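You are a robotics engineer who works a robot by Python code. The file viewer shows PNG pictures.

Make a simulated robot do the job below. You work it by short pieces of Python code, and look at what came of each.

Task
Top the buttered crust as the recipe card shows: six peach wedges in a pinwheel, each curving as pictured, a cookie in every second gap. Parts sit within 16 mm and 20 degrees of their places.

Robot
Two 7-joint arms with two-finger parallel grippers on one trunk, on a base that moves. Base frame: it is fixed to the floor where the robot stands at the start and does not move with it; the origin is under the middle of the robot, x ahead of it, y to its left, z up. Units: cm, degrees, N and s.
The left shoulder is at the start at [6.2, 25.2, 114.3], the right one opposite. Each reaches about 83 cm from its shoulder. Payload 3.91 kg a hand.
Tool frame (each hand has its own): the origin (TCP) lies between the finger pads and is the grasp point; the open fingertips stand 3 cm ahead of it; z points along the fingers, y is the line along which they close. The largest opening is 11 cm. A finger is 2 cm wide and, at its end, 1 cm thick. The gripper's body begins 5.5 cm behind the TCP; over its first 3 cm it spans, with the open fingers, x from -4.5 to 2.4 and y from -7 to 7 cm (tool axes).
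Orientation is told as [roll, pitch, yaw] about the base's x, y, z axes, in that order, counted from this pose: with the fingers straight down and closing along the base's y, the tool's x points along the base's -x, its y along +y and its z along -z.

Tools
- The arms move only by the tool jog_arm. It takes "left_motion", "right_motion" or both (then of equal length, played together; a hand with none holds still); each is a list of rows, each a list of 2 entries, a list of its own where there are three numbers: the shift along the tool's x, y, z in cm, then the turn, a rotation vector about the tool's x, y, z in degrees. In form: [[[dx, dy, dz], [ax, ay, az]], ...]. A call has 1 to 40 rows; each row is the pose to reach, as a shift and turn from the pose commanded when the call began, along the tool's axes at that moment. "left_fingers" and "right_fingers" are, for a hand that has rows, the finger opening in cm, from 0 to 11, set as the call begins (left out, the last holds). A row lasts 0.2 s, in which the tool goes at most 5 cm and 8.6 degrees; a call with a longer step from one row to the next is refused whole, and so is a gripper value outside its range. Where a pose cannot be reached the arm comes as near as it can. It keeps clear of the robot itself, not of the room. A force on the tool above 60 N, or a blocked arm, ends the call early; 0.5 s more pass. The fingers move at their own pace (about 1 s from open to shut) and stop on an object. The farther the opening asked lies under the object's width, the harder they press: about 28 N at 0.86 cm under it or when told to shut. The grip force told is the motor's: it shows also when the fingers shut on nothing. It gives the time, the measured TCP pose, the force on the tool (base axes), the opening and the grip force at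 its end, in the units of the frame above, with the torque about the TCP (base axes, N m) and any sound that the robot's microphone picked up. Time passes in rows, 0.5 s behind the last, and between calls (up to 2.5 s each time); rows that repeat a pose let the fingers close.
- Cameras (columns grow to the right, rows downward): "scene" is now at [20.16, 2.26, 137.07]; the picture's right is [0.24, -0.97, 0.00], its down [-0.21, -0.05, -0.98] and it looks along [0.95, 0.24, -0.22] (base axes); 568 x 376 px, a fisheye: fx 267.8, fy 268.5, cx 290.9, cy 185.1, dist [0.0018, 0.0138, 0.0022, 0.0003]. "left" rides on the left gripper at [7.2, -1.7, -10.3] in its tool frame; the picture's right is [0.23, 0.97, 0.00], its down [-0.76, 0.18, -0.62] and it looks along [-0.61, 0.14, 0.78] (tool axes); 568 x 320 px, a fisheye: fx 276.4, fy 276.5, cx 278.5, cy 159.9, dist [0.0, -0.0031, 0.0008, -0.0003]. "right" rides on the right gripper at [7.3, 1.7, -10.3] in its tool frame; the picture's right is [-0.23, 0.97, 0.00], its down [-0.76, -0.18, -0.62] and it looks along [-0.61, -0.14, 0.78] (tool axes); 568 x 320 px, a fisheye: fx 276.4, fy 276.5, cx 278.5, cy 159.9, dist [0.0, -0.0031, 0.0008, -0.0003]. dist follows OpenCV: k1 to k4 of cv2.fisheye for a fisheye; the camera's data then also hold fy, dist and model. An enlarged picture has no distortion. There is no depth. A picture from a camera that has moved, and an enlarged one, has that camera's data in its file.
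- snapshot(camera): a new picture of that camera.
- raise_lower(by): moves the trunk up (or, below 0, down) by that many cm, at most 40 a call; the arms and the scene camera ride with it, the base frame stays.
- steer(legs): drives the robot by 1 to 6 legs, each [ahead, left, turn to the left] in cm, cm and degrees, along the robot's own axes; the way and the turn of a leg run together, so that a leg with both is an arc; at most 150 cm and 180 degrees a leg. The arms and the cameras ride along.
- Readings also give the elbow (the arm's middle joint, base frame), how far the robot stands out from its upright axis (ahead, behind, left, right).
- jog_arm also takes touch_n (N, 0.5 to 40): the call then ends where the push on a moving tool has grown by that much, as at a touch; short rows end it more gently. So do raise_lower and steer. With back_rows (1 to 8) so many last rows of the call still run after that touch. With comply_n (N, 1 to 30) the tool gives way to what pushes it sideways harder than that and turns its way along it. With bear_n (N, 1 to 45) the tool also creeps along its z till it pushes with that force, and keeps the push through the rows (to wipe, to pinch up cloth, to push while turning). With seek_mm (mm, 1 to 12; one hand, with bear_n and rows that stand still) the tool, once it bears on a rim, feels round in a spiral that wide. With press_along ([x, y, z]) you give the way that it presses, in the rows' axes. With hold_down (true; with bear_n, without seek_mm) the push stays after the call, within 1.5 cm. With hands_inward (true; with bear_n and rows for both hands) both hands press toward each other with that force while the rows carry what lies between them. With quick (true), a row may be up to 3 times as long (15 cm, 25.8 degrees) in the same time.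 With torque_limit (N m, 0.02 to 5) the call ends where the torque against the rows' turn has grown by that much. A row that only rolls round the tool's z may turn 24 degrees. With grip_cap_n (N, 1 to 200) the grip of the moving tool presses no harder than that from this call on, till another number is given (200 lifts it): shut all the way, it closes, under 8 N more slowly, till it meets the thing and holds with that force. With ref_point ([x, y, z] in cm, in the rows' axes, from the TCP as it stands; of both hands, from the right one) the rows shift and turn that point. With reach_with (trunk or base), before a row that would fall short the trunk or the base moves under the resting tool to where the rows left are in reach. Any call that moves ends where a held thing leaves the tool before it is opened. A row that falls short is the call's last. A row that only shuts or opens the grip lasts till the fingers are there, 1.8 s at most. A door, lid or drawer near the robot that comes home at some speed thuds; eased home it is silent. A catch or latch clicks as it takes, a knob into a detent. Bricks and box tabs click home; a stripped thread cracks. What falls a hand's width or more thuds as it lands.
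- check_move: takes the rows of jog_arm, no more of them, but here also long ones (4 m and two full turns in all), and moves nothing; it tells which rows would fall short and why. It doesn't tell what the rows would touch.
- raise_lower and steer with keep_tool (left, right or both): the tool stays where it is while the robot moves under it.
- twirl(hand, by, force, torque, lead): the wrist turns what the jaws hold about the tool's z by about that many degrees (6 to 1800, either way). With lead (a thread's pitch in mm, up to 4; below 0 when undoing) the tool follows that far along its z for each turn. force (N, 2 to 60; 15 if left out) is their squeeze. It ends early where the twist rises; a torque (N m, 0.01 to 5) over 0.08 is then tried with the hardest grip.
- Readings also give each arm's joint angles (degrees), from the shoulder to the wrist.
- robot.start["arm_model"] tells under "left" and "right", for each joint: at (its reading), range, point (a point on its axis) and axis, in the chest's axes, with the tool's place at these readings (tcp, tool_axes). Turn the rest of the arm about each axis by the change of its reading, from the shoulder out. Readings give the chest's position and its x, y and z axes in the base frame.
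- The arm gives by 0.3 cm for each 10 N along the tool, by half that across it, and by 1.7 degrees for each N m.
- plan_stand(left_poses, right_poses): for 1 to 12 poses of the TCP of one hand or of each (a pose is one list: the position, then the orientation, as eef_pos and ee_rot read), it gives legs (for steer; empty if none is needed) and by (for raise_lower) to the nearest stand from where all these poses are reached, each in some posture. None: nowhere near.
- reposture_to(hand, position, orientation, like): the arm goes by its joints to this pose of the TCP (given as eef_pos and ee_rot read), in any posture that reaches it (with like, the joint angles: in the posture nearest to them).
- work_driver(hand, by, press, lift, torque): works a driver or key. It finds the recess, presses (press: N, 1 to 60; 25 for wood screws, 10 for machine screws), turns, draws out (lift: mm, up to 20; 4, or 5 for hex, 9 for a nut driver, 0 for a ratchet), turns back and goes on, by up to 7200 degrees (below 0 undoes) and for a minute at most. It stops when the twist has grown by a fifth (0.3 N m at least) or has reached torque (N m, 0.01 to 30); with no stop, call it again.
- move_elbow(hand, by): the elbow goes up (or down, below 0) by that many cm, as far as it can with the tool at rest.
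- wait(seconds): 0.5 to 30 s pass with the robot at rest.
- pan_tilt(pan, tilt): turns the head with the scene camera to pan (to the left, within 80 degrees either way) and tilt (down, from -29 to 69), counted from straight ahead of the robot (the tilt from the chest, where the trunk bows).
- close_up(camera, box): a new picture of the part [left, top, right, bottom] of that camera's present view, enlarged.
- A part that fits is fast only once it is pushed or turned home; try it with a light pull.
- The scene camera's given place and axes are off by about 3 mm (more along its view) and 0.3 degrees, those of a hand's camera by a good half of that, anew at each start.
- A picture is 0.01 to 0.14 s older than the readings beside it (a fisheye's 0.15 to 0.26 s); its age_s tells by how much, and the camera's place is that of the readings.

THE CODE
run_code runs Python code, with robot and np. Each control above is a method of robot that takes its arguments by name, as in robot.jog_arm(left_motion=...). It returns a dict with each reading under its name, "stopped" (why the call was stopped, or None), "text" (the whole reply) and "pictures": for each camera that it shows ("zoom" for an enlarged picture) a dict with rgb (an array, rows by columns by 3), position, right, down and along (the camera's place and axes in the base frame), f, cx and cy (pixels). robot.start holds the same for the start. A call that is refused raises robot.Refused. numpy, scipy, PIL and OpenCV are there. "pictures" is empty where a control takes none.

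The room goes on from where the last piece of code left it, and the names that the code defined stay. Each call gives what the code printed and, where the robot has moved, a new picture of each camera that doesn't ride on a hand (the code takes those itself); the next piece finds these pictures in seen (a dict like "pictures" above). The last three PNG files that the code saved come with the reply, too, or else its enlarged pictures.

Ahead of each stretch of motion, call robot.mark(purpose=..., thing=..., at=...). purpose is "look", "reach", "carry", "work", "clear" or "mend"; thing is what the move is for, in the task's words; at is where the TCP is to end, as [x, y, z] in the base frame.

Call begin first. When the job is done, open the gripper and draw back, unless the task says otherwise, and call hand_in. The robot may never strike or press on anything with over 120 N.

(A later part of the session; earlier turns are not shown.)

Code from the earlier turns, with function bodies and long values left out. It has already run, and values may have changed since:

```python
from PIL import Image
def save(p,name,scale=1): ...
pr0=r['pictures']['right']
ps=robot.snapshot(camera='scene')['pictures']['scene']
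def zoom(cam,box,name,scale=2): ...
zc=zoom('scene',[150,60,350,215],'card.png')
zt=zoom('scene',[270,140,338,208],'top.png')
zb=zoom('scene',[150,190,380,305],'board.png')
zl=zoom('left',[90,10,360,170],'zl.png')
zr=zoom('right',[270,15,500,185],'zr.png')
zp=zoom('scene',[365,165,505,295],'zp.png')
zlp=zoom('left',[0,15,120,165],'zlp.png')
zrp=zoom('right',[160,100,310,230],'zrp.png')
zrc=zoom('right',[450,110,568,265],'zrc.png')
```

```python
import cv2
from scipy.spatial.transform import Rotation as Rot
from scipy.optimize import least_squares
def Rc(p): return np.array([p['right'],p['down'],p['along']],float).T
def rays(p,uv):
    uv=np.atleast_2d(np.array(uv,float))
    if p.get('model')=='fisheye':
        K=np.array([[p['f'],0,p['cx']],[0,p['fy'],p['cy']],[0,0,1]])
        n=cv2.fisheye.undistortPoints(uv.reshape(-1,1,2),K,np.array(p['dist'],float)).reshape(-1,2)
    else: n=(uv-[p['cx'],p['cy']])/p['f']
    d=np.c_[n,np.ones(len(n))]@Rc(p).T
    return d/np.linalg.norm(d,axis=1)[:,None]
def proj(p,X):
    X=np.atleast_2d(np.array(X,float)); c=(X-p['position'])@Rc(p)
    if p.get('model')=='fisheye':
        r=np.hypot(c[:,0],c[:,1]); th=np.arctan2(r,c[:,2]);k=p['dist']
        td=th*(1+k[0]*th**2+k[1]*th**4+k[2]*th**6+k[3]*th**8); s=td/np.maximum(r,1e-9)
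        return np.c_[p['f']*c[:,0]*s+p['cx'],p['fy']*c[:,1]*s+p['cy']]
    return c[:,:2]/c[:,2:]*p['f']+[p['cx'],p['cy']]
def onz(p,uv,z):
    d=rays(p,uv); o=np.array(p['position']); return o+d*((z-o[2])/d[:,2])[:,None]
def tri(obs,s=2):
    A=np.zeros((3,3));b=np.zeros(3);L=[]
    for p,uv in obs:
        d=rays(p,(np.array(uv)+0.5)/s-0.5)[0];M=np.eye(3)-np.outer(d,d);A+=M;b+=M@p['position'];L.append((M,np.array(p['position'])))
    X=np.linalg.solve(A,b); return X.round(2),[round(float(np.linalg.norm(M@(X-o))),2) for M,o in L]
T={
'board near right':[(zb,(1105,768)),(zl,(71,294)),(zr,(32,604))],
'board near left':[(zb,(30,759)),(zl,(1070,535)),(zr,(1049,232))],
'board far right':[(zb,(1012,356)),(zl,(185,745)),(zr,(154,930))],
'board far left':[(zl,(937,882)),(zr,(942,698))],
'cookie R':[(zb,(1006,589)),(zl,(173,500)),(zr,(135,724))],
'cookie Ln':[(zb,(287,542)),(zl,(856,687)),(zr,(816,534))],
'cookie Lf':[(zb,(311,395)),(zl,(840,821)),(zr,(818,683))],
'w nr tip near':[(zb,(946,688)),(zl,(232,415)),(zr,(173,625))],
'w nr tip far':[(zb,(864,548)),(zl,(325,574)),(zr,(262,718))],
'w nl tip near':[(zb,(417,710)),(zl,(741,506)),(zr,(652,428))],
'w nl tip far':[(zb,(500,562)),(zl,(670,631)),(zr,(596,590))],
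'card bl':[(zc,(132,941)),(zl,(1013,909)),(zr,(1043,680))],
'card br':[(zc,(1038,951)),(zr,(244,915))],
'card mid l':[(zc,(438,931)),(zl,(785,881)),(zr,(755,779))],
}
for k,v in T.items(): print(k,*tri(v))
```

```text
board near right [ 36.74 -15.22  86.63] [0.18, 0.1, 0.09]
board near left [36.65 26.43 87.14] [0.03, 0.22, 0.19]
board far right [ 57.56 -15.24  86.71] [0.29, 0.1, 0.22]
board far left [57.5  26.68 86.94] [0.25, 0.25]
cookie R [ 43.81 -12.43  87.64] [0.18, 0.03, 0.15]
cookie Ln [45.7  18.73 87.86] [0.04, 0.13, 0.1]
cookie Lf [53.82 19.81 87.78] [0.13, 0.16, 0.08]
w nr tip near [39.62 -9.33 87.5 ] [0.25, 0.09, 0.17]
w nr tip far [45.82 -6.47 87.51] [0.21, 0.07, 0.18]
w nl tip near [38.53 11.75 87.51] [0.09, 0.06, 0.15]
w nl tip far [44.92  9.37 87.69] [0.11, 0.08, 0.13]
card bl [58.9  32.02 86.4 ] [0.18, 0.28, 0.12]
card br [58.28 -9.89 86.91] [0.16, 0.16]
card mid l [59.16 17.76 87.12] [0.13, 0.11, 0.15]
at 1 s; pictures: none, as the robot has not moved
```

```python
pa={'position': np.array([ 20.16,   2.26, 137.07]), 'right': np.array([ 0.2421, -0.9703,  0.    ]), 'down': np.array([-0.212 , -0.0529, -0.9758]), 'along': np.array([ 0.9468,  0.2362, -0.2185]), 'f': 558.1, 'cx': 210.6, 'cy': -16.2}
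print('card tl',tri([(pa,(141,164)),(zrc,(887,825))]))
# card plane from the rectangle in zc: param bottom x0 at z=86.5, tilt, yaw
def cardpts(p,uv,par):
    x0,tilt,yaw=par
    R=Rot.from_euler('z',yaw,degrees=True).as_matrix()
    e1=R@np.array([0,-1,0.]); e2=R@np.array([np.sin(np.radians(tilt)),0,np.cos(np.radians(tilt))]); n=np.cross(e1,e2)
    o=np.array([x0,0,86.5]); d=rays(p,uv); c=np.array(p['position'])
    X=c+d*(((o-c)@n)/(d@n))[:,None]
    return np.c_[(X-o)@e1,(X-o)@e2],X,(o,e1,e2)
h=lambda a:(np.array(a,float)+0.5)/2-0.5
def res(q):
    par=(58.5,*q)
    P,_,_=cardpts(zc,h([(132,941),(1038,951),(1079,245),(70,237),(398,322),(438,931),(100,690)]),par)
    return [P[0,1]-P[1,1],P[2,1]-P[3,1],P[1,0]-P[2,0],P[4,0]-P[5,0],P[6,0]-P[0,0]]
s=least_squares(res,[25,0]);print(s.x,s.fun)
cpar=(58.5,*s.x)
print(cardpts(zc,h([(132,941),(1038,951),(1079,245),(70,237)]),cpar)[:2])
P,_,(o,e1,e2)=cardpts(zt,h([(545,622)]),cpar);print(P)
N=1000;S=12/N
gx,gy=np.meshgrid((np.arange(N)-N/2)*S+P[0,0],-(np.arange(N)-N/2)*S+P[0,1])
X=o+gx.reshape(-1,1)*e1+gy.reshape(-1,1)*e2
uv=proj(zt,X).reshape(N,N,2).astype('float32')
cardtop=cv2.remap(np.asarray(zt['rgb']).astype('uint8'),uv[...,0],uv[...,1],cv2.INTER_CUBIC)
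Image.fromarray(cardtop).save('ct.png')
def ortho(p,z,x0,x1,y0,y1,ppc=20):
    # image: up=+x, right=-y
    xs=x1-np.arange(int((x1-x0)*ppc))/ppc; ys=y1-np.arange(int((y1-y0)*ppc))/ppc
    Y,Xx=np.meshgrid(ys,xs)
    uv=proj(p,np.c_[Xx.ravel(),Y.ravel(),np.full(Xx.size,z)]).reshape(*Xx.shape,2).astype('float32')
    return cv2.remap(np.asarray(p['rgb']).astype('uint8'),uv[...,0],uv[...,1],cv2.INTER_CUBIC)
def grid(im,x0,x1,y0,y1,ppc=20,st=5):
    im=im.copy()
    for x in range(int(np.ceil(x0/st)*st),int(x1)+1,st):
        r=int(round((x1-x)*ppc)); cv2.line(im,(0,r),(im.shape[1],r),(0,255,255),1); cv2.putText(im,str(x),(2,r-2),0,0.45,(255,0,0),1)
    for y in range(int(np.ceil(y0/st)*st),int(y1)+1,st):
        c=int(round((y1-y)*ppc)); cv2.line(im,(c,0),(c,im.shape[0]),(0,255,255),1); cv2.putText(im,str(y),(c+2,12),0,0.45,(255,0,0),1)
    return im
B=(32,72,-55,-15)
ims=[grid(ortho(p,87.3,*B,15),*B,15) for p in (zp,zlp,zrp)]
Image.fromarray(np.hstack(ims)).save('o.png')
B=(34,60,-17,28)
Image.fromarray(grid(ortho(zb,87.5,*B,30),*B,30)).save('ob.png')
```

```text
card tl (array([ 74.18,  32.21, 112.3 ]), [0.04, 0.04])
[30.4035323  -0.98509368] [-0.10544732 -0.04840186 -0.12999798  0.05468307  0.0268258 ]
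(array([[-31.93195531,  -0.03447523],
       [  9.94149775,   0.07097209],
       [ 10.07149574,  29.94097399],
       [-30.72836008,  29.98937585]]), array([[ 59.03153827,  31.92753578,  86.47026572],
       [ 58.36499572,  -9.94064593,  86.56121219],
       [ 73.47734429, -10.33051728, 112.32356521],
       [ 74.20327881,  30.46288725, 112.36531097]]))
[[2.53099171 6.49256714]]
at 1 s; pictures: ct.png, o.png, ob.png
```

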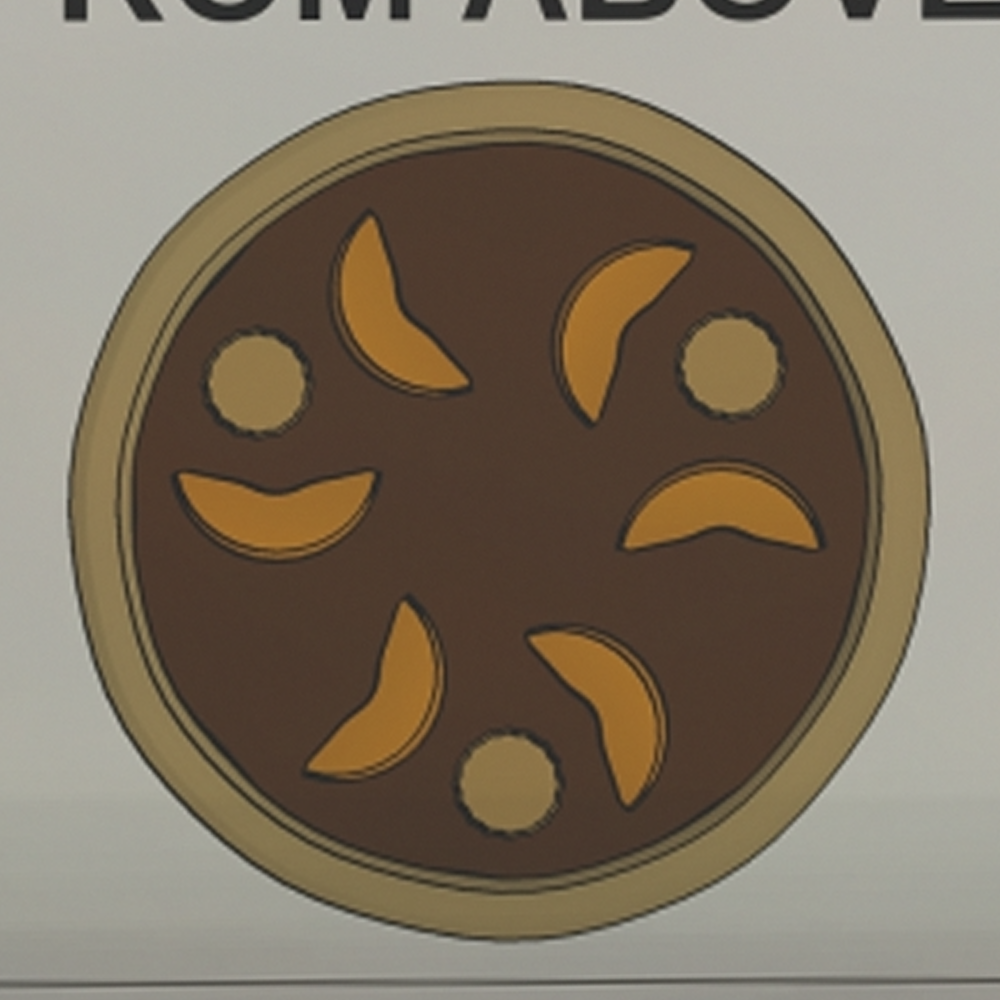

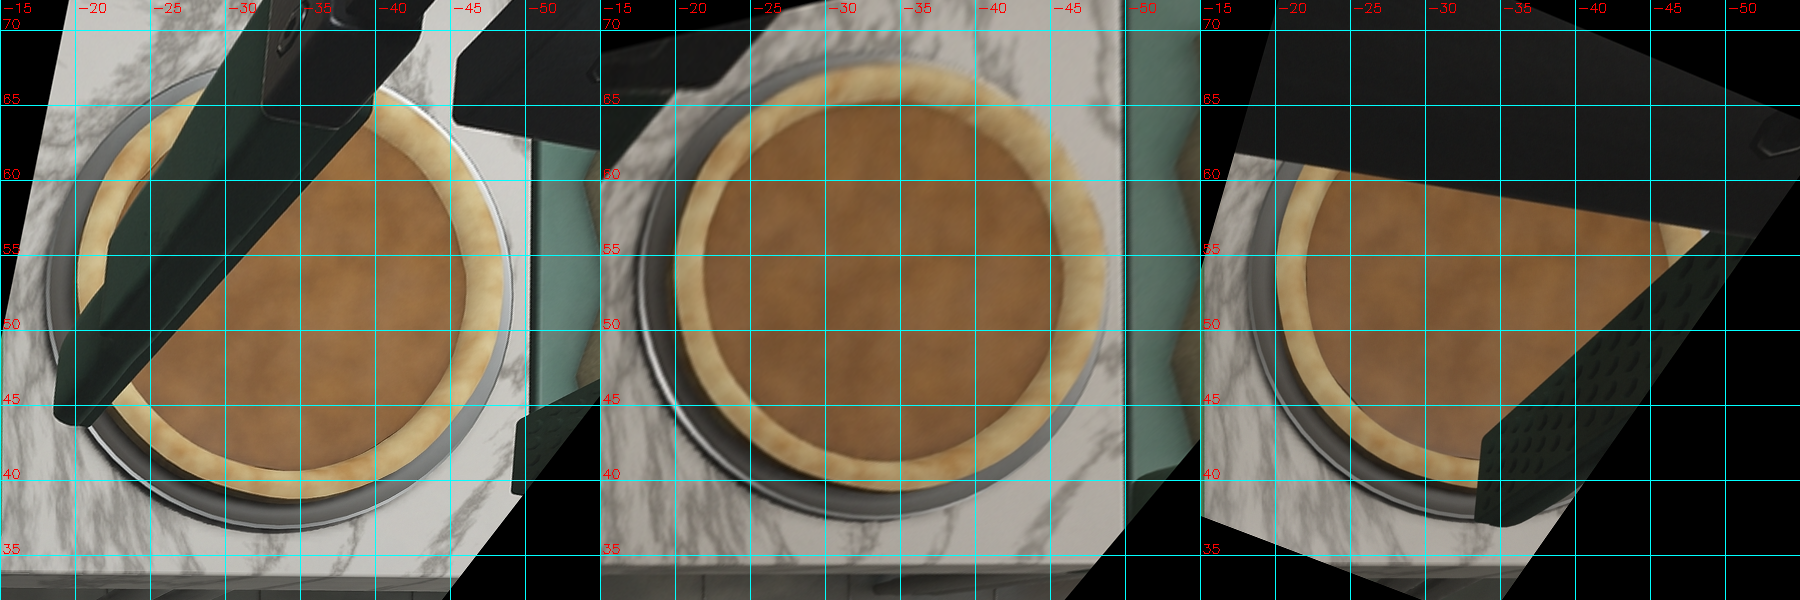

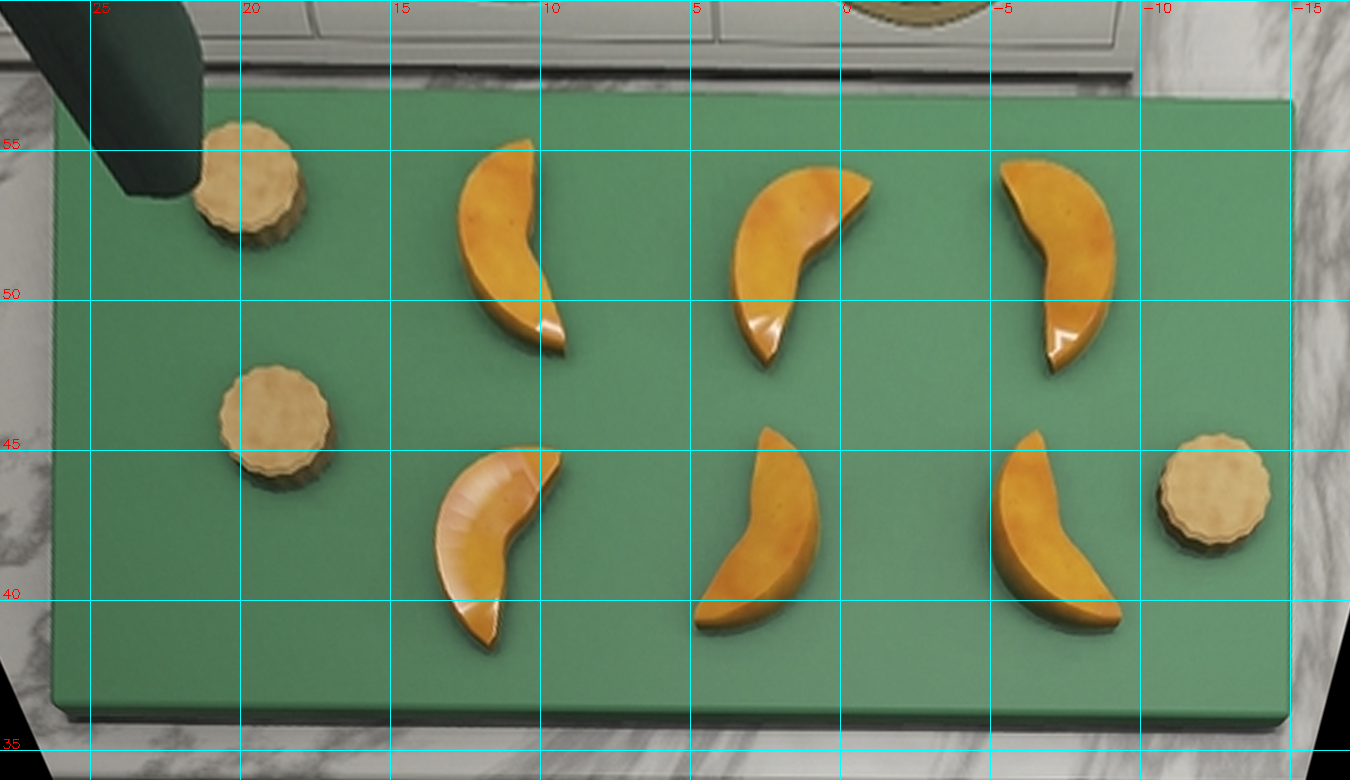

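```python
R0=np.diag([-1.,1,-1])
def Rtool(rpy): return Rot.from_euler('xyz',rpy,degrees=True).as_matrix()@R0
# verify against the right camera
Rr=Rtool(robot.start['right_ee_rot']); print(np.array(robot.start['right_eef_pos'])+Rr@[7.3,1.7,-10.3], Rr@[-0.61,-0.14,0.78], pr0['position'],pr0['along'])
u=lambda a:np.array([np.cos(np.radians(a)),np.sin(np.radians(a))])
o2=lambda c,r:np.array([60-r/30,28-c/30])
Wt={'A':((531,140),(565,354),99),'B':((871,183),(768,368),61),'C':((1002,163),(1053,372),-76),'D':((561,453),(490,648),70),'E':((766,428),(696,622),-110),'F':((1037,431),(1121,620),114)}
W={k:((o2(*a)+o2(*b))/2+1.65*u(f),f) for k,(a,b,f) in Wt.items()}
print(W)
CC=np.array([53.0,-33.7])
def wtarget(al): return CC+7.25*u(al-90)+(1.65-1.25)*u(al)
wrap=lambda a:(a+180)%360-180
wrap2=lambda a:(a+90)%180-90
order=[('B',0),('A',120),('E',240),('D',60),('F',180),('C',300)]
poses=[]
for k,al in order:
    g,f=W[k]; y0=wrap2(f-90); y1=y0+wrap(al-f)
    poses+= [[*g,90,0,0,y0],[*wtarget(al),90.5,0,0,y1]]
    print(k,np.round(poses[-2],1),np.round(poses[-1],1))
ck=[[53.8,19.8,90,0,0,30],[45.7,18.7,90,0,0,0],[43.8,-12.4,90,0,0,60],[*(CC+8.9*u(-58)),90.5,0,0,32],[*(CC+8.9*u(62)),90.5,0,0,-28],[*(CC+8.9*u(182)),90.5,0,0,92]]
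tl=lambda L:[[float(x) for x in p] for p in L]
print(robot.plan_stand(right_poses=tl(poses))['text'])
print(robot.plan_stand(right_poses=tl(ck+poses[:6]))['text'])
st=robot.start
def rel(p0,R0_,p,R): return [list(map(float,R0_.T@(np.array(p)-p0))),list(map(float,Rot.from_matrix(R0_.T@R).as_rotvec(degrees=True)))]
for P in poses+ck:
    r=robot.check_move(right_motion=[rel(np.array(st['right_eef_pos']),Rr,[42,-12,98],Rtool([0,0,0])),rel(np.array(st['right_eef_pos']),Rr,P[:3],Rtool(P[3:]))])
    print(np.round(P,1),r['text'])
```

```text
[ 22.37097675 -11.53709382 129.09311303] [ 0.56044309 -0.17102807 -0.81040295] [ 22.36 -11.57 129.01] [ 0.557  -0.1718 -0.8126]
{'A': (array([51.5085498, 11.3630191]), 99), 'B': (array([51.61660254,  2.12645585]), 61), 'C': (array([51.48250446, -7.85098795]), -76), 'D': (array([42.21433324, 12.03382616]), 70), 'E': (array([41.93566676,  2.08284051]), -110), 'F': (array([41.81221787, -6.45931666]), 114)}
B [ 51.6   2.1  90.    0.    0.  -29. ] [ 53.4 -41.   90.5   0.    0.  -90. ]
A [51.5 11.4 90.   0.   0.   9. ] [ 59.1 -29.7  90.5   0.    0.   30. ]
E [ 41.9   2.1  90.    0.    0.  -20. ] [ 46.5 -30.4  90.5   0.    0.  -30. ]
D [ 42.2  12.   90.    0.    0.  -20. ] [ 59.5 -37.   90.5   0.    0.  -30. ]
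F [41.8 -6.5 90.   0.   0.  24. ] [ 52.6 -26.4  90.5   0.    0.   90. ]
C [51.5 -7.9 90.   0.   0.  14. ] [ 46.9 -37.7  90.5   0.    0.   30. ]
legs: [[7.5, 7.5, 0.0]]
by: 0.0
legs: [[7.5, 7.5, 0.0]]
by: 0.0
[ 51.6   2.1  90.    0.    0.  -29. ] every row is in reach
[ 53.4 -41.   90.5   0.    0.  -90. ] every row is in reach
[51.5 11.4 90.   0.   0.   9. ] every row is in reach
[ 59.1 -29.7  90.5   0.    0.   30. ] every row is in reach
[ 41.9   2.1  90.    0.    0.  -20. ] every row is in reach
[ 46.5 -30.4  90.5   0.    0.  -30. ] every row is in reach
[ 42.2  12.   90.    0.    0.  -20. ] every row is in reach
[ 59.5 -37.   90.5   0.    0.  -30. ] every row is in reach
[41.8 -6.5 90.   0.   0.  24. ] every row is in reach
[ 52.6 -26.4  90.5   0.    0.   90. ] right hand would fall short: row 2 (row 2: joint 7 at its end (1 is at the shoulder); short by 7.5 cm and 35.0 degrees; another posture of the arm reaches the last pose; with reach_with the robot looks for a place from which the rows are in reach)
[51.5 -7.9 90.   0.   0.  14. ] every row is in reach
[ 46.9 -37.7  90.5   0.    0.   30. ] every row is in reach
[53.8 19.8 90.   0.   0.  30. ] right hand would fall short: row 2 (row 2: the arm would meet the robot's body; short by 6.1 cm and 5.0 degrees; no clear posture reaches the last pose from here; it does with the base 7.1 cm ahead and 7.1 to the left; it does with the tool turned by [29.0, -8.0, 0.0] degrees about the base axes; with reach_with the robot looks for a place from which the rows are in reach)
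[45.7 18.7 90.   0.   0.   0. ] right hand would fall short: row 2 (row 2: the arm would meet the robot's body; short by 1.8 cm and 0.0 degrees; no clear posture reaches the last pose from here; it does with the base 7.1 cm ahead and 7.1 to the left; it does with the tool turned by [11.0, 11.0, 0.0] degrees about the base axes; with reach_with the robot looks for a place from which the rows are in reach)
[ 43.8 -12.4  90.    0.    0.   60. ] every row is in reach
[ 57.7 -41.2  90.5   0.    0.   32. ] right hand would fall short: row 2 (row 2: joint 7 at its end (1 is at the shoulder); short by 5.9 cm and 6.0 degrees; another posture of the arm reaches the last pose; with reach_with the robot looks for a place from which the rows are in reach)
[ 57.2 -25.8  90.5   0.    0.  -28. ] every row is in reach
[ 44.1 -34.   90.5   0.    0.   92. ] right hand would fall short: row 2 (row 2: joint 7 at its end (1 is at the shoulder); short by 9.2 cm and 36.0 degrees; another posture of the arm reaches the last pose; with reach_with the robot looks for a place from which the rows are in reach)
at 1 s; pictures: scene
```

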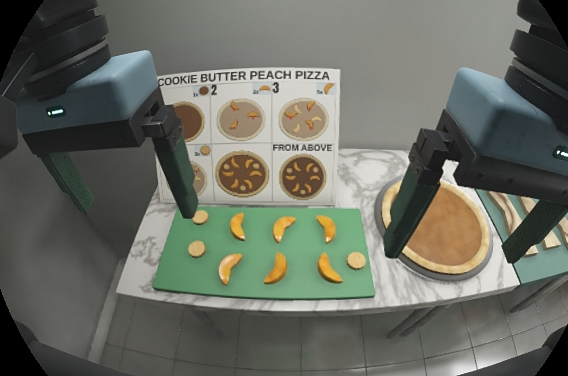

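```python
print('left wall',onz(ps,h([(205,715),(228,620)]),0),'table edge',onz(ps,h([(235,585),(600,620),(1035,570),(750,298)]),86))
sh=np.array([7.5,7.5,0])
p0=np.array(st['right_eef_pos'])
plan=[('D',0,-20,-90),('F',120,24,30),('C',240,14,-30),('A',60,9,-30),('E',180,-20,-90),('B',300,-29,-150)]
seq=[]
for k,al,y0,y1 in plan:
    seq.append((k,[*W[k][0],90],y0,[*wtarget(al),90.5],y1))
seq+=[('cLf',[53.8,19.8,90],0,[*(CC+8.9*u(62)),90.5],-28),('cLn',[45.7,18.7,90],-30,[*(CC+8.9*u(182)),90.5],-88),('cR',[43.8,-12.4,90],-130,[*(CC+8.9*u(-58)),90.5],-148)]
up=np.array([0,0,7])
for k,a,y0,b,y1 in seq:
    a=np.array(a)-sh;b=np.array(b)-sh
    rows=[rel(p0,Rr,[36,-14,100],Rtool([0,0,0]))]+[rel(p0,Rr,p,Rtool([0,0,y])) for p,y in [(a+up,y0),(a,y0),(a+up,y0),(b+up,y1),(b,y1)]]
    print(k,robot.check_move(right_motion=rows)['text'])
Rl=Rtool(st['left_ee_rot'])
for P in ([25,38,112],[22,40,105],[28,40,115]):
    print(P,robot.check_move(left_motion=[rel(np.array(st['left_eef_pos']),Rl,P,Rtool([0,0,20]))])['text'])
z1=zoom('scene',[255,243,300,290],'w1.png');z2=zoom('left',[115,33,160,80],'w2.png');z3=zoom('right',[312,76,358,120],'w3.png')
```

```text
left wall [[24.8786536  98.31845067  0.        ]
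 [53.04233838 99.18916505  0.        ]] table edge [[ 34.85306968  35.03514047  86.        ]
 [ 34.6532157   -1.53677747  86.        ]
 [ 33.92040631 -50.65276539  86.        ]
 [ 80.5537312  -24.68333858  86.        ]]
D right hand would fall short: row 2, 3, 4 (row 2: the arm would meet the other arm; short by 0.6 cm and 1.0 degrees; another posture of the arm reaches the last pose; with reach_with the robot looks for a place from which the rows are in reach)
F right hand would fall short: row 5, 6 (row 5: joint 7 at its end (1 is at the shoulder); short by 0.9 cm and 0.0 degrees; another posture of the arm reaches the last pose; with reach_with the robot looks for a place from which the rows are in reach)
C every row is in reach
A every row is in reach
E every row is in reach
B every row is in reach
cLf every row is in reach
cLn right hand would fall short: row 2, 3, 4, 5 (row 2: the arm would meet the other arm; short by 5.8 cm and 7.0 degrees; another posture of the arm reaches the last pose; with reach_with the robot looks for a place from which the rows are in reach)
cR every row is in reach
[25, 38, 112] every row is in reach
[22, 40, 105] left hand would fall short: row 1 (row 1: joint 4 at its end (1 is at the shoulder); short by 12.3 cm and 8.0 degrees; the last pose is in reach with the trunk moved by -5.0 cm; with reach_with the robot looks for a place from which the rows are in reach)
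[28, 40, 115] left hand would fall short: row 1 (row 1: joint 1, 6 at its end (1 is at the shoulder); short by 3.1 cm and 2.0 degrees; another posture of the arm reaches the last pose; with reach_with the robot looks for a place from which the rows are in reach)
w1.png (568, 568, 3) {'position': array([ 19.25,   0.  , 132.01]), 'right': array([ 5.e-04, -1.e+00,  0.e+00]), 'down': array([-7.060e-01, -4.000e-04, -7.082e-01]), 'along': array([ 7.082e-01,  4.000e-04, -7.060e-01]), 'f': 2118.9, 'cx': 396.9, 'cy': -387.2, 'age_s': 0.225}
w2.png (568, 568, 3) {'position': array([ 26.23,  13.11, 128.47]), 'right': array([-0.2278,  0.9737, -0.001 ]), 'down': array([0.7616, 0.1789, 0.6229]), 'along': array([ 0.6067,  0.1412, -0.7823]), 'f': 2118.9, 'cx': 1562.3, 'cy': 1225.0, 'age_s': 0.209}
w3.png (568, 568, 3) {'position': array([ 22.37, -11.57, 129.01]), 'right': array([0.3418, 0.9391, 0.0358]), 'down': array([ 0.7569, -0.2978,  0.5818]), 'along': array([ 0.557 , -0.1718, -0.8126]), 'f': 2118.9, 'cx': -170.1, 'cy': 780.1, 'age_s': 0.176}
at 1 s; pictures: scene, w1.png, w2.png, w3.png
```

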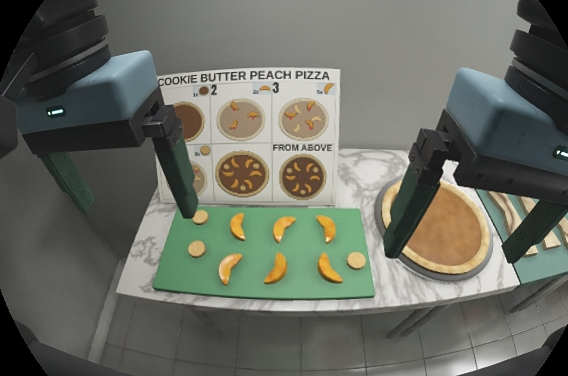

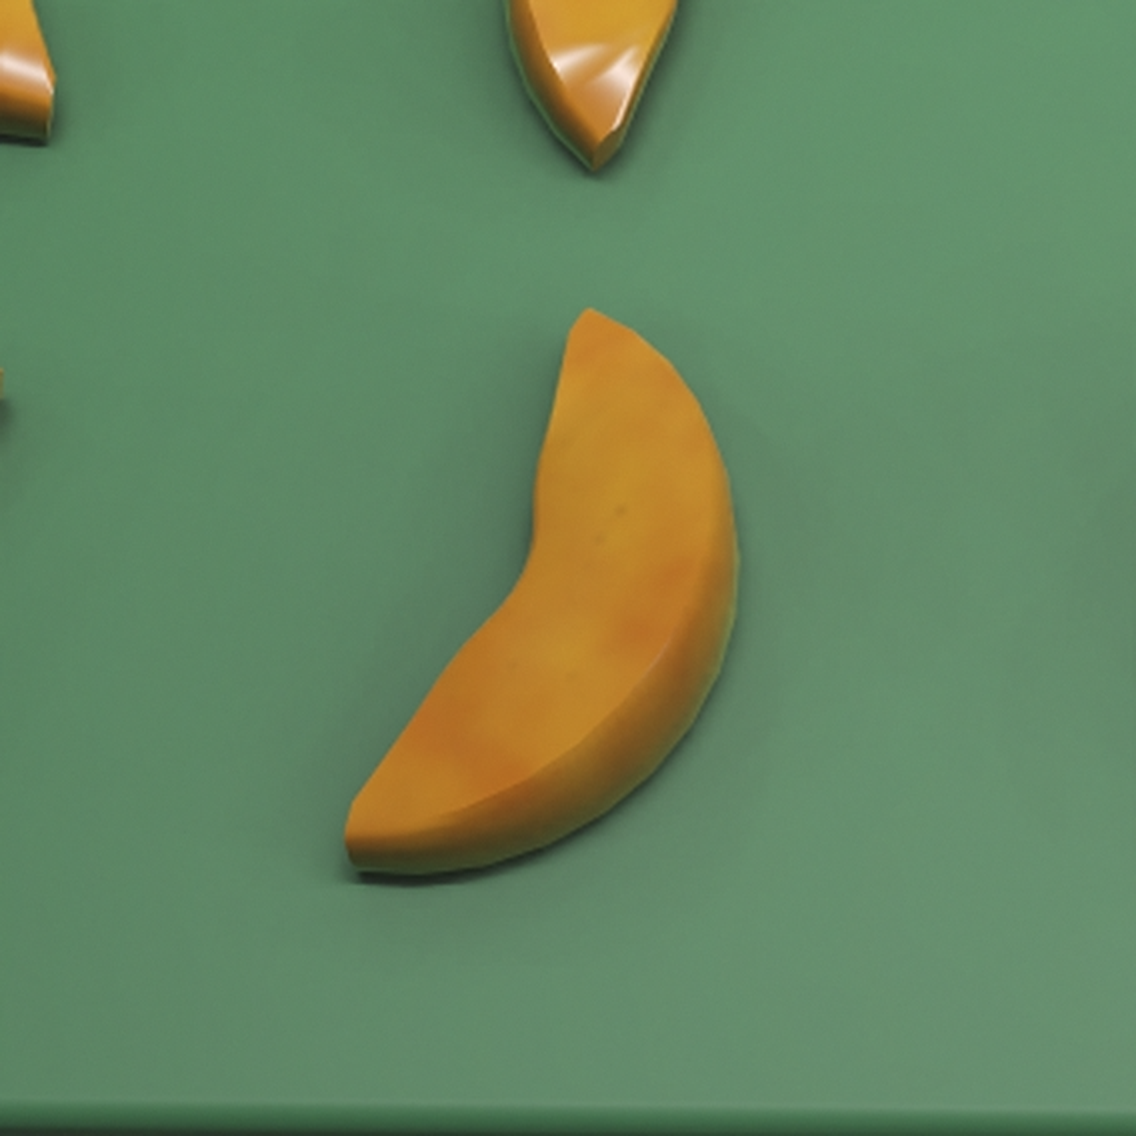

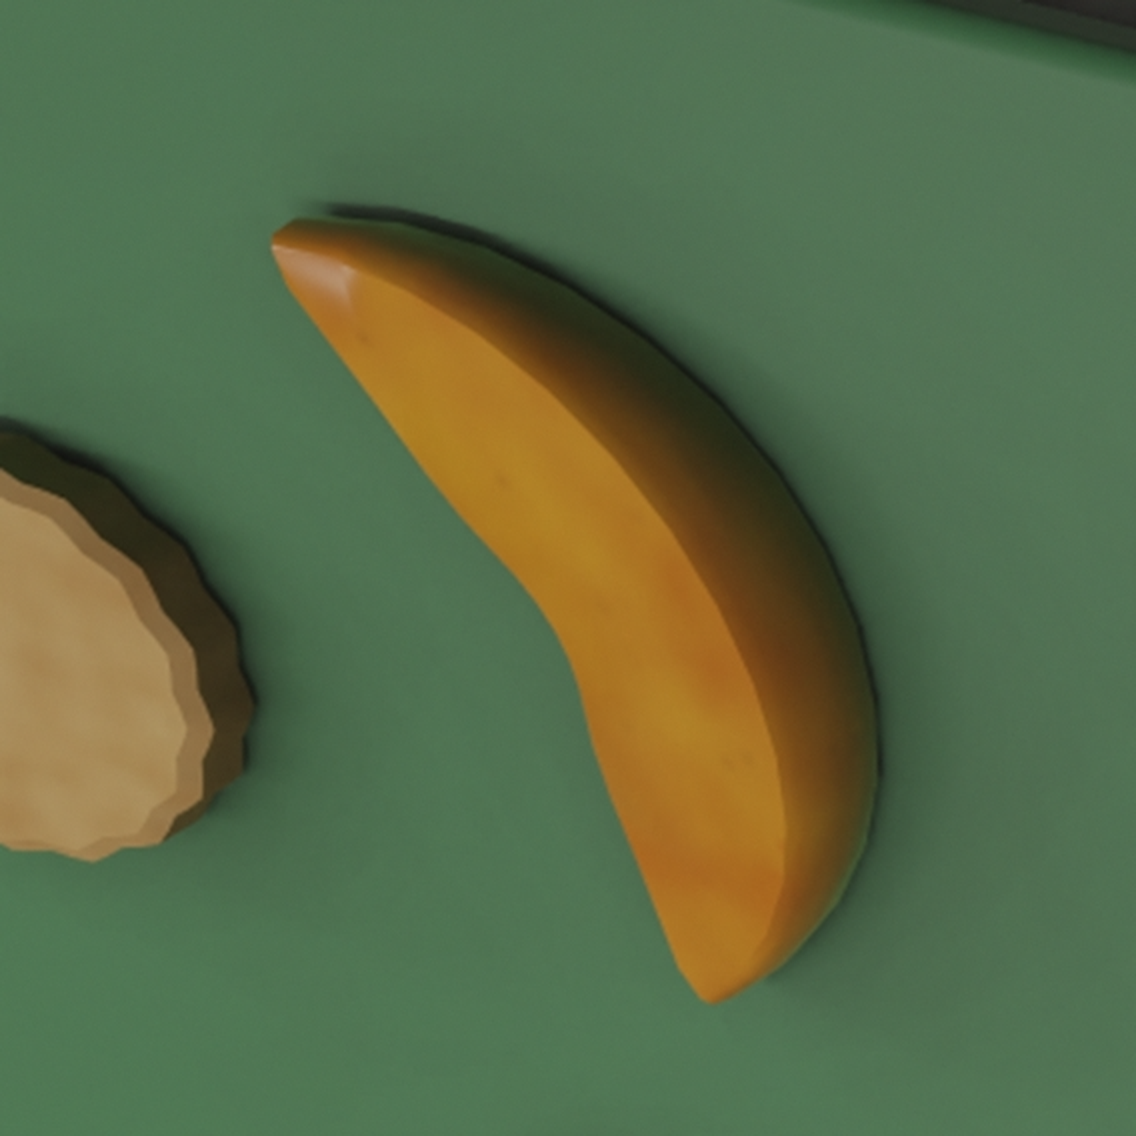

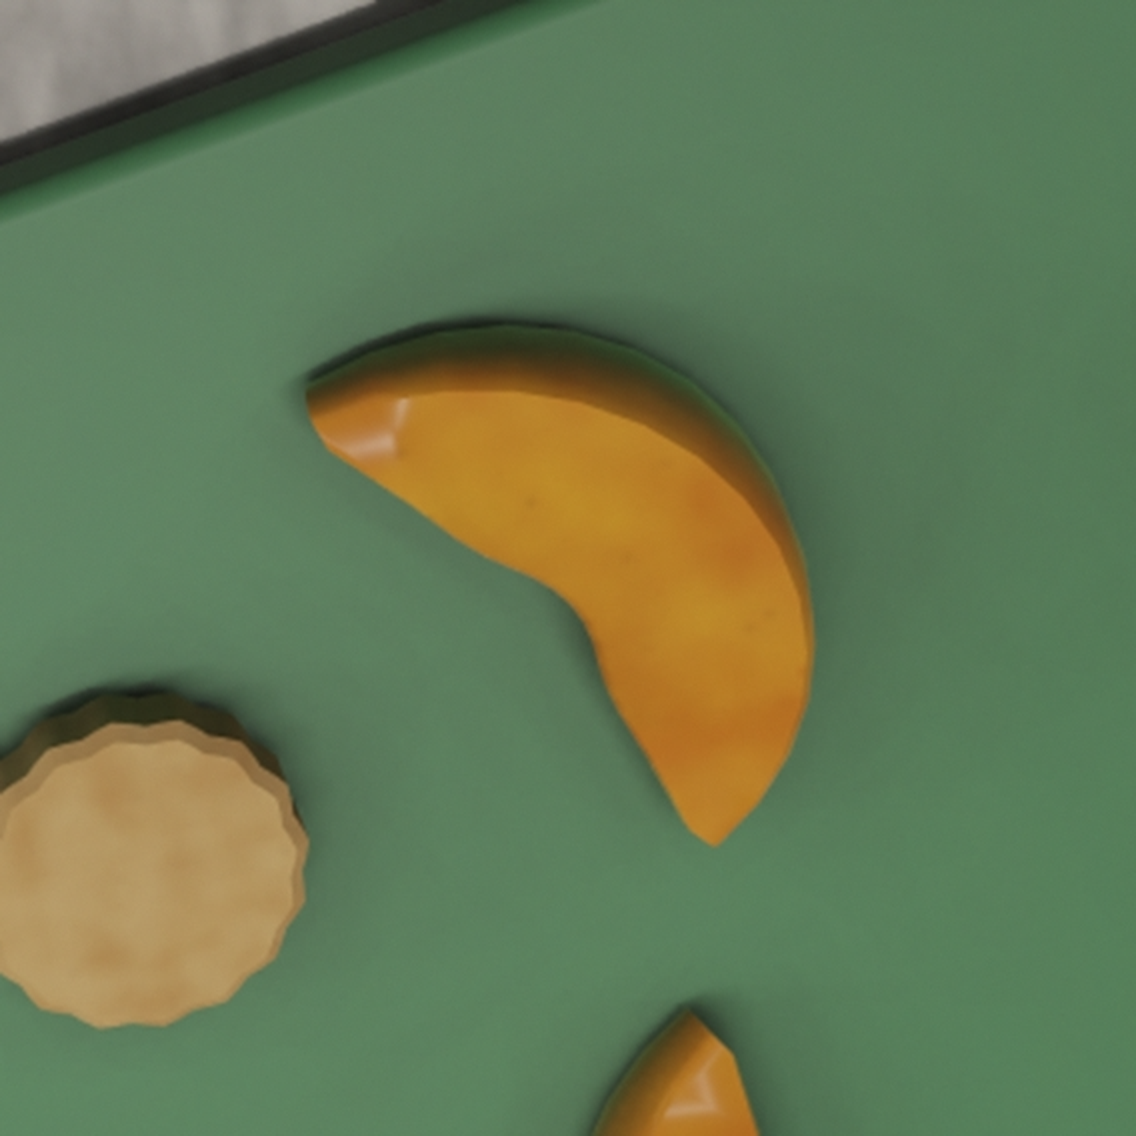

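```python
def chk(sx,sy,th,names):
    Rb=Rot.from_euler('z',th,degrees=True).as_matrix()
    for k,a,y0,b,y1 in seq:
        if k not in names: continue
        a=Rb.T@(np.array(a)-[sx,sy,0]);b=Rb.T@(np.array(b)-[sx,sy,0])
        if k=='F': y1+=3
        if k=='cLf': a=a+[0.5,1,0]
        rows=[rel(p0,Rr,[36,-14,100],Rtool([0,0,0]))]+[rel(p0,Rr,p,Rtool([0,0,y-th])) for p,y in [(a+up,y0),(a,y0),(a+up,y0),(b+up,y1),(b,y1)]]
        L=[rel(np.array(st['left_eef_pos']),Rl,[28,38,112],Rtool([0,0,20]))]*len(rows)
        print((sx,sy,th),k,robot.check_move(right_motion=rows,left_motion=L)['text'][:150])
for s_ in [(5,5,0),(7,4,0),(4,4,10),(3,5,10),(3,2,12)]: chk(*s_,['F','cLf','cLn'])
```

```text
(5, 5, 0) F right hand would fall short: row 5, 6 (row 5: joint 7 at its end (1 is at the shoulder); short by 1.7 cm and 1.0 degrees; another posture of the arm r
(5, 5, 0) cLf right hand would fall short: row 2, 3, 4 (row 2: the arm would meet the robot's body; short by 0.6 cm and 0.0 degrees; another posture of the arm reac
(5, 5, 0) cLn every row is in reach
(7, 4, 0) F every row is in reach
(7, 4, 0) cLf right hand would fall short: row 2, 3, 4 (row 2: the arm would meet the robot's body; short by 0.7 cm and 0.0 degrees; another posture of the arm reac
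(7, 4, 0) cLn every row is in reach
(4, 4, 10) F right hand would fall short: row 5 (row 5: joint 7 at its end (1 is at the shoulder); short by 0.4 cm and 0.0 degrees; another posture of the arm reac
(4, 4, 10) cLf every row is in reach
(4, 4, 10) cLn every row is in reach
(3, 5, 10) F right hand would fall short: row 5, 6 (row 5: joint 7 at its end (1 is at the shoulder); short by 1.5 cm and 1.0 degrees; another posture of the arm r
(3, 5, 10) cLf every row is in reach
(3, 5, 10) cLn every row is in reach
(3, 2, 12) F every row is in reach
(3, 2, 12) cLf every row is in reach
(3, 2, 12) cLn every row is in reach
at 1 s; pictures: scene
```

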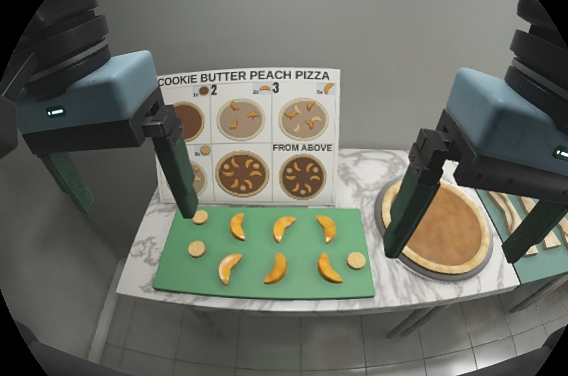

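```python
chk(5,2,10,[s_[0] for s_ in seq])
```

```text
(5, 2, 10) D every row is in reach
(5, 2, 10) F every row is in reach
(5, 2, 10) C every row is in reach
(5, 2, 10) A every row is in reach
(5, 2, 10) E every row is in reach
(5, 2, 10) B every row is in reach
(5, 2, 10) cLf every row is in reach
(5, 2, 10) cLn every row is in reach
(5, 2, 10) cR every row is in reach
at 1 s; pictures: scene
```

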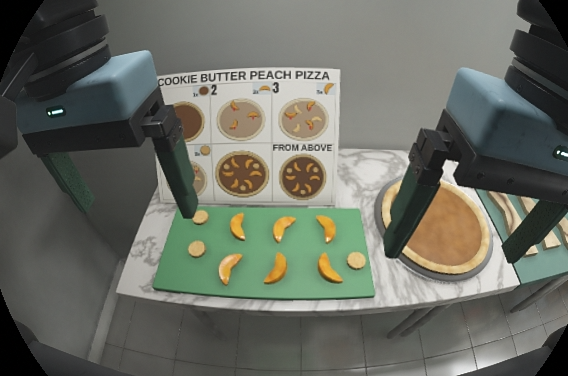

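```python
robot.mark(purpose='reach',thing='first peach wedge',at=[42.2,12.0,90.0])
r=robot.steer(legs=[[5.2,1.6,10]]); print(r['stopped'])
robot.mark(purpose='look',thing='buttered crust and toppings',at=[float(x) for x in r['right_eef_pos']])
st=robot.pan_tilt(pan=-35,tilt=50); print(st['text'])
zr2=zoom('right',[230,15,500,185],'zr2.png')
zl2=zoom('left',[60,0,330,170],'zl2.png')
```

```text
None
t: 4.3
left_eef_pos: [35.45, 22.27, 118.17]
left_ee_rot: [-0.1, 0.0, 10.1]
left_force: [0.3, 0.3, 0.0]
left_wrist_torque: [0.02, -0.02, -0.03]
left_grip_width: 11.0
left_gripper_force: 0.1
left_joint angles: [146.8, 39.6, -79.4, 120.4, 126.4, -102.3, 87.2]
left_elbow: [26.77, 50.75, 128.71]
right_eef_pos: [36.04, -6.23, 118.29]
right_ee_rot: [2.6, 2.4, 3.5]
right_force: [0.5, 0.2, 0.4]
right_wrist_torque: [0.0, -0.02, 0.02]
right_grip_width: 11.01
right_gripper_force: 0.0
right_joint angles: [125.3, 30.5, -50.4, 125.8, -52.6, 115.4, -65.0]
right_elbow: [47.08, -31.26, 120.9]
trunk travel left (down, up): [-40.6, 10.8]
robot x, y, heading: [4.86, 2.33, 10.0]
stands out: [42.7, 28.8, 50.9, 47.7]
chest position: [9.4, 2.87, 115.18]
chest axes: [[0.8837, 0.1575, -0.4408], [-0.1755, 0.9845, 0.0], [0.434, 0.0774, 0.8976]]
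head pan, tilt: [-35.0, 49.9]
zr2.png (568, 568, 3) {'position': array([ 29.12,  -5.37, 128.9 ]), 'right': array([0.1707, 0.9847, 0.034 ]), 'down': array([ 0.797 , -0.1583,  0.5829]), 'along': array([ 0.5794, -0.0724, -0.8118]), 'f': 408.6, 'cx': 79.7, 'cy': 419.4, 'age_s': 0.175}
zl2.png (568, 568, 3) {'position': array([ 28.68,  19.41, 128.45]), 'right': array([-3.957e-01,  9.183e-01, -1.000e-04]), 'down': array([0.7177, 0.3094, 0.6239]), 'along': array([ 0.573 ,  0.2468, -0.7815]), 'f': 399.5, 'cx': 482.5, 'cy': 451.0, 'age_s': 0.208}
at 4 s; pictures: scene, zr2.png, zl2.png
```

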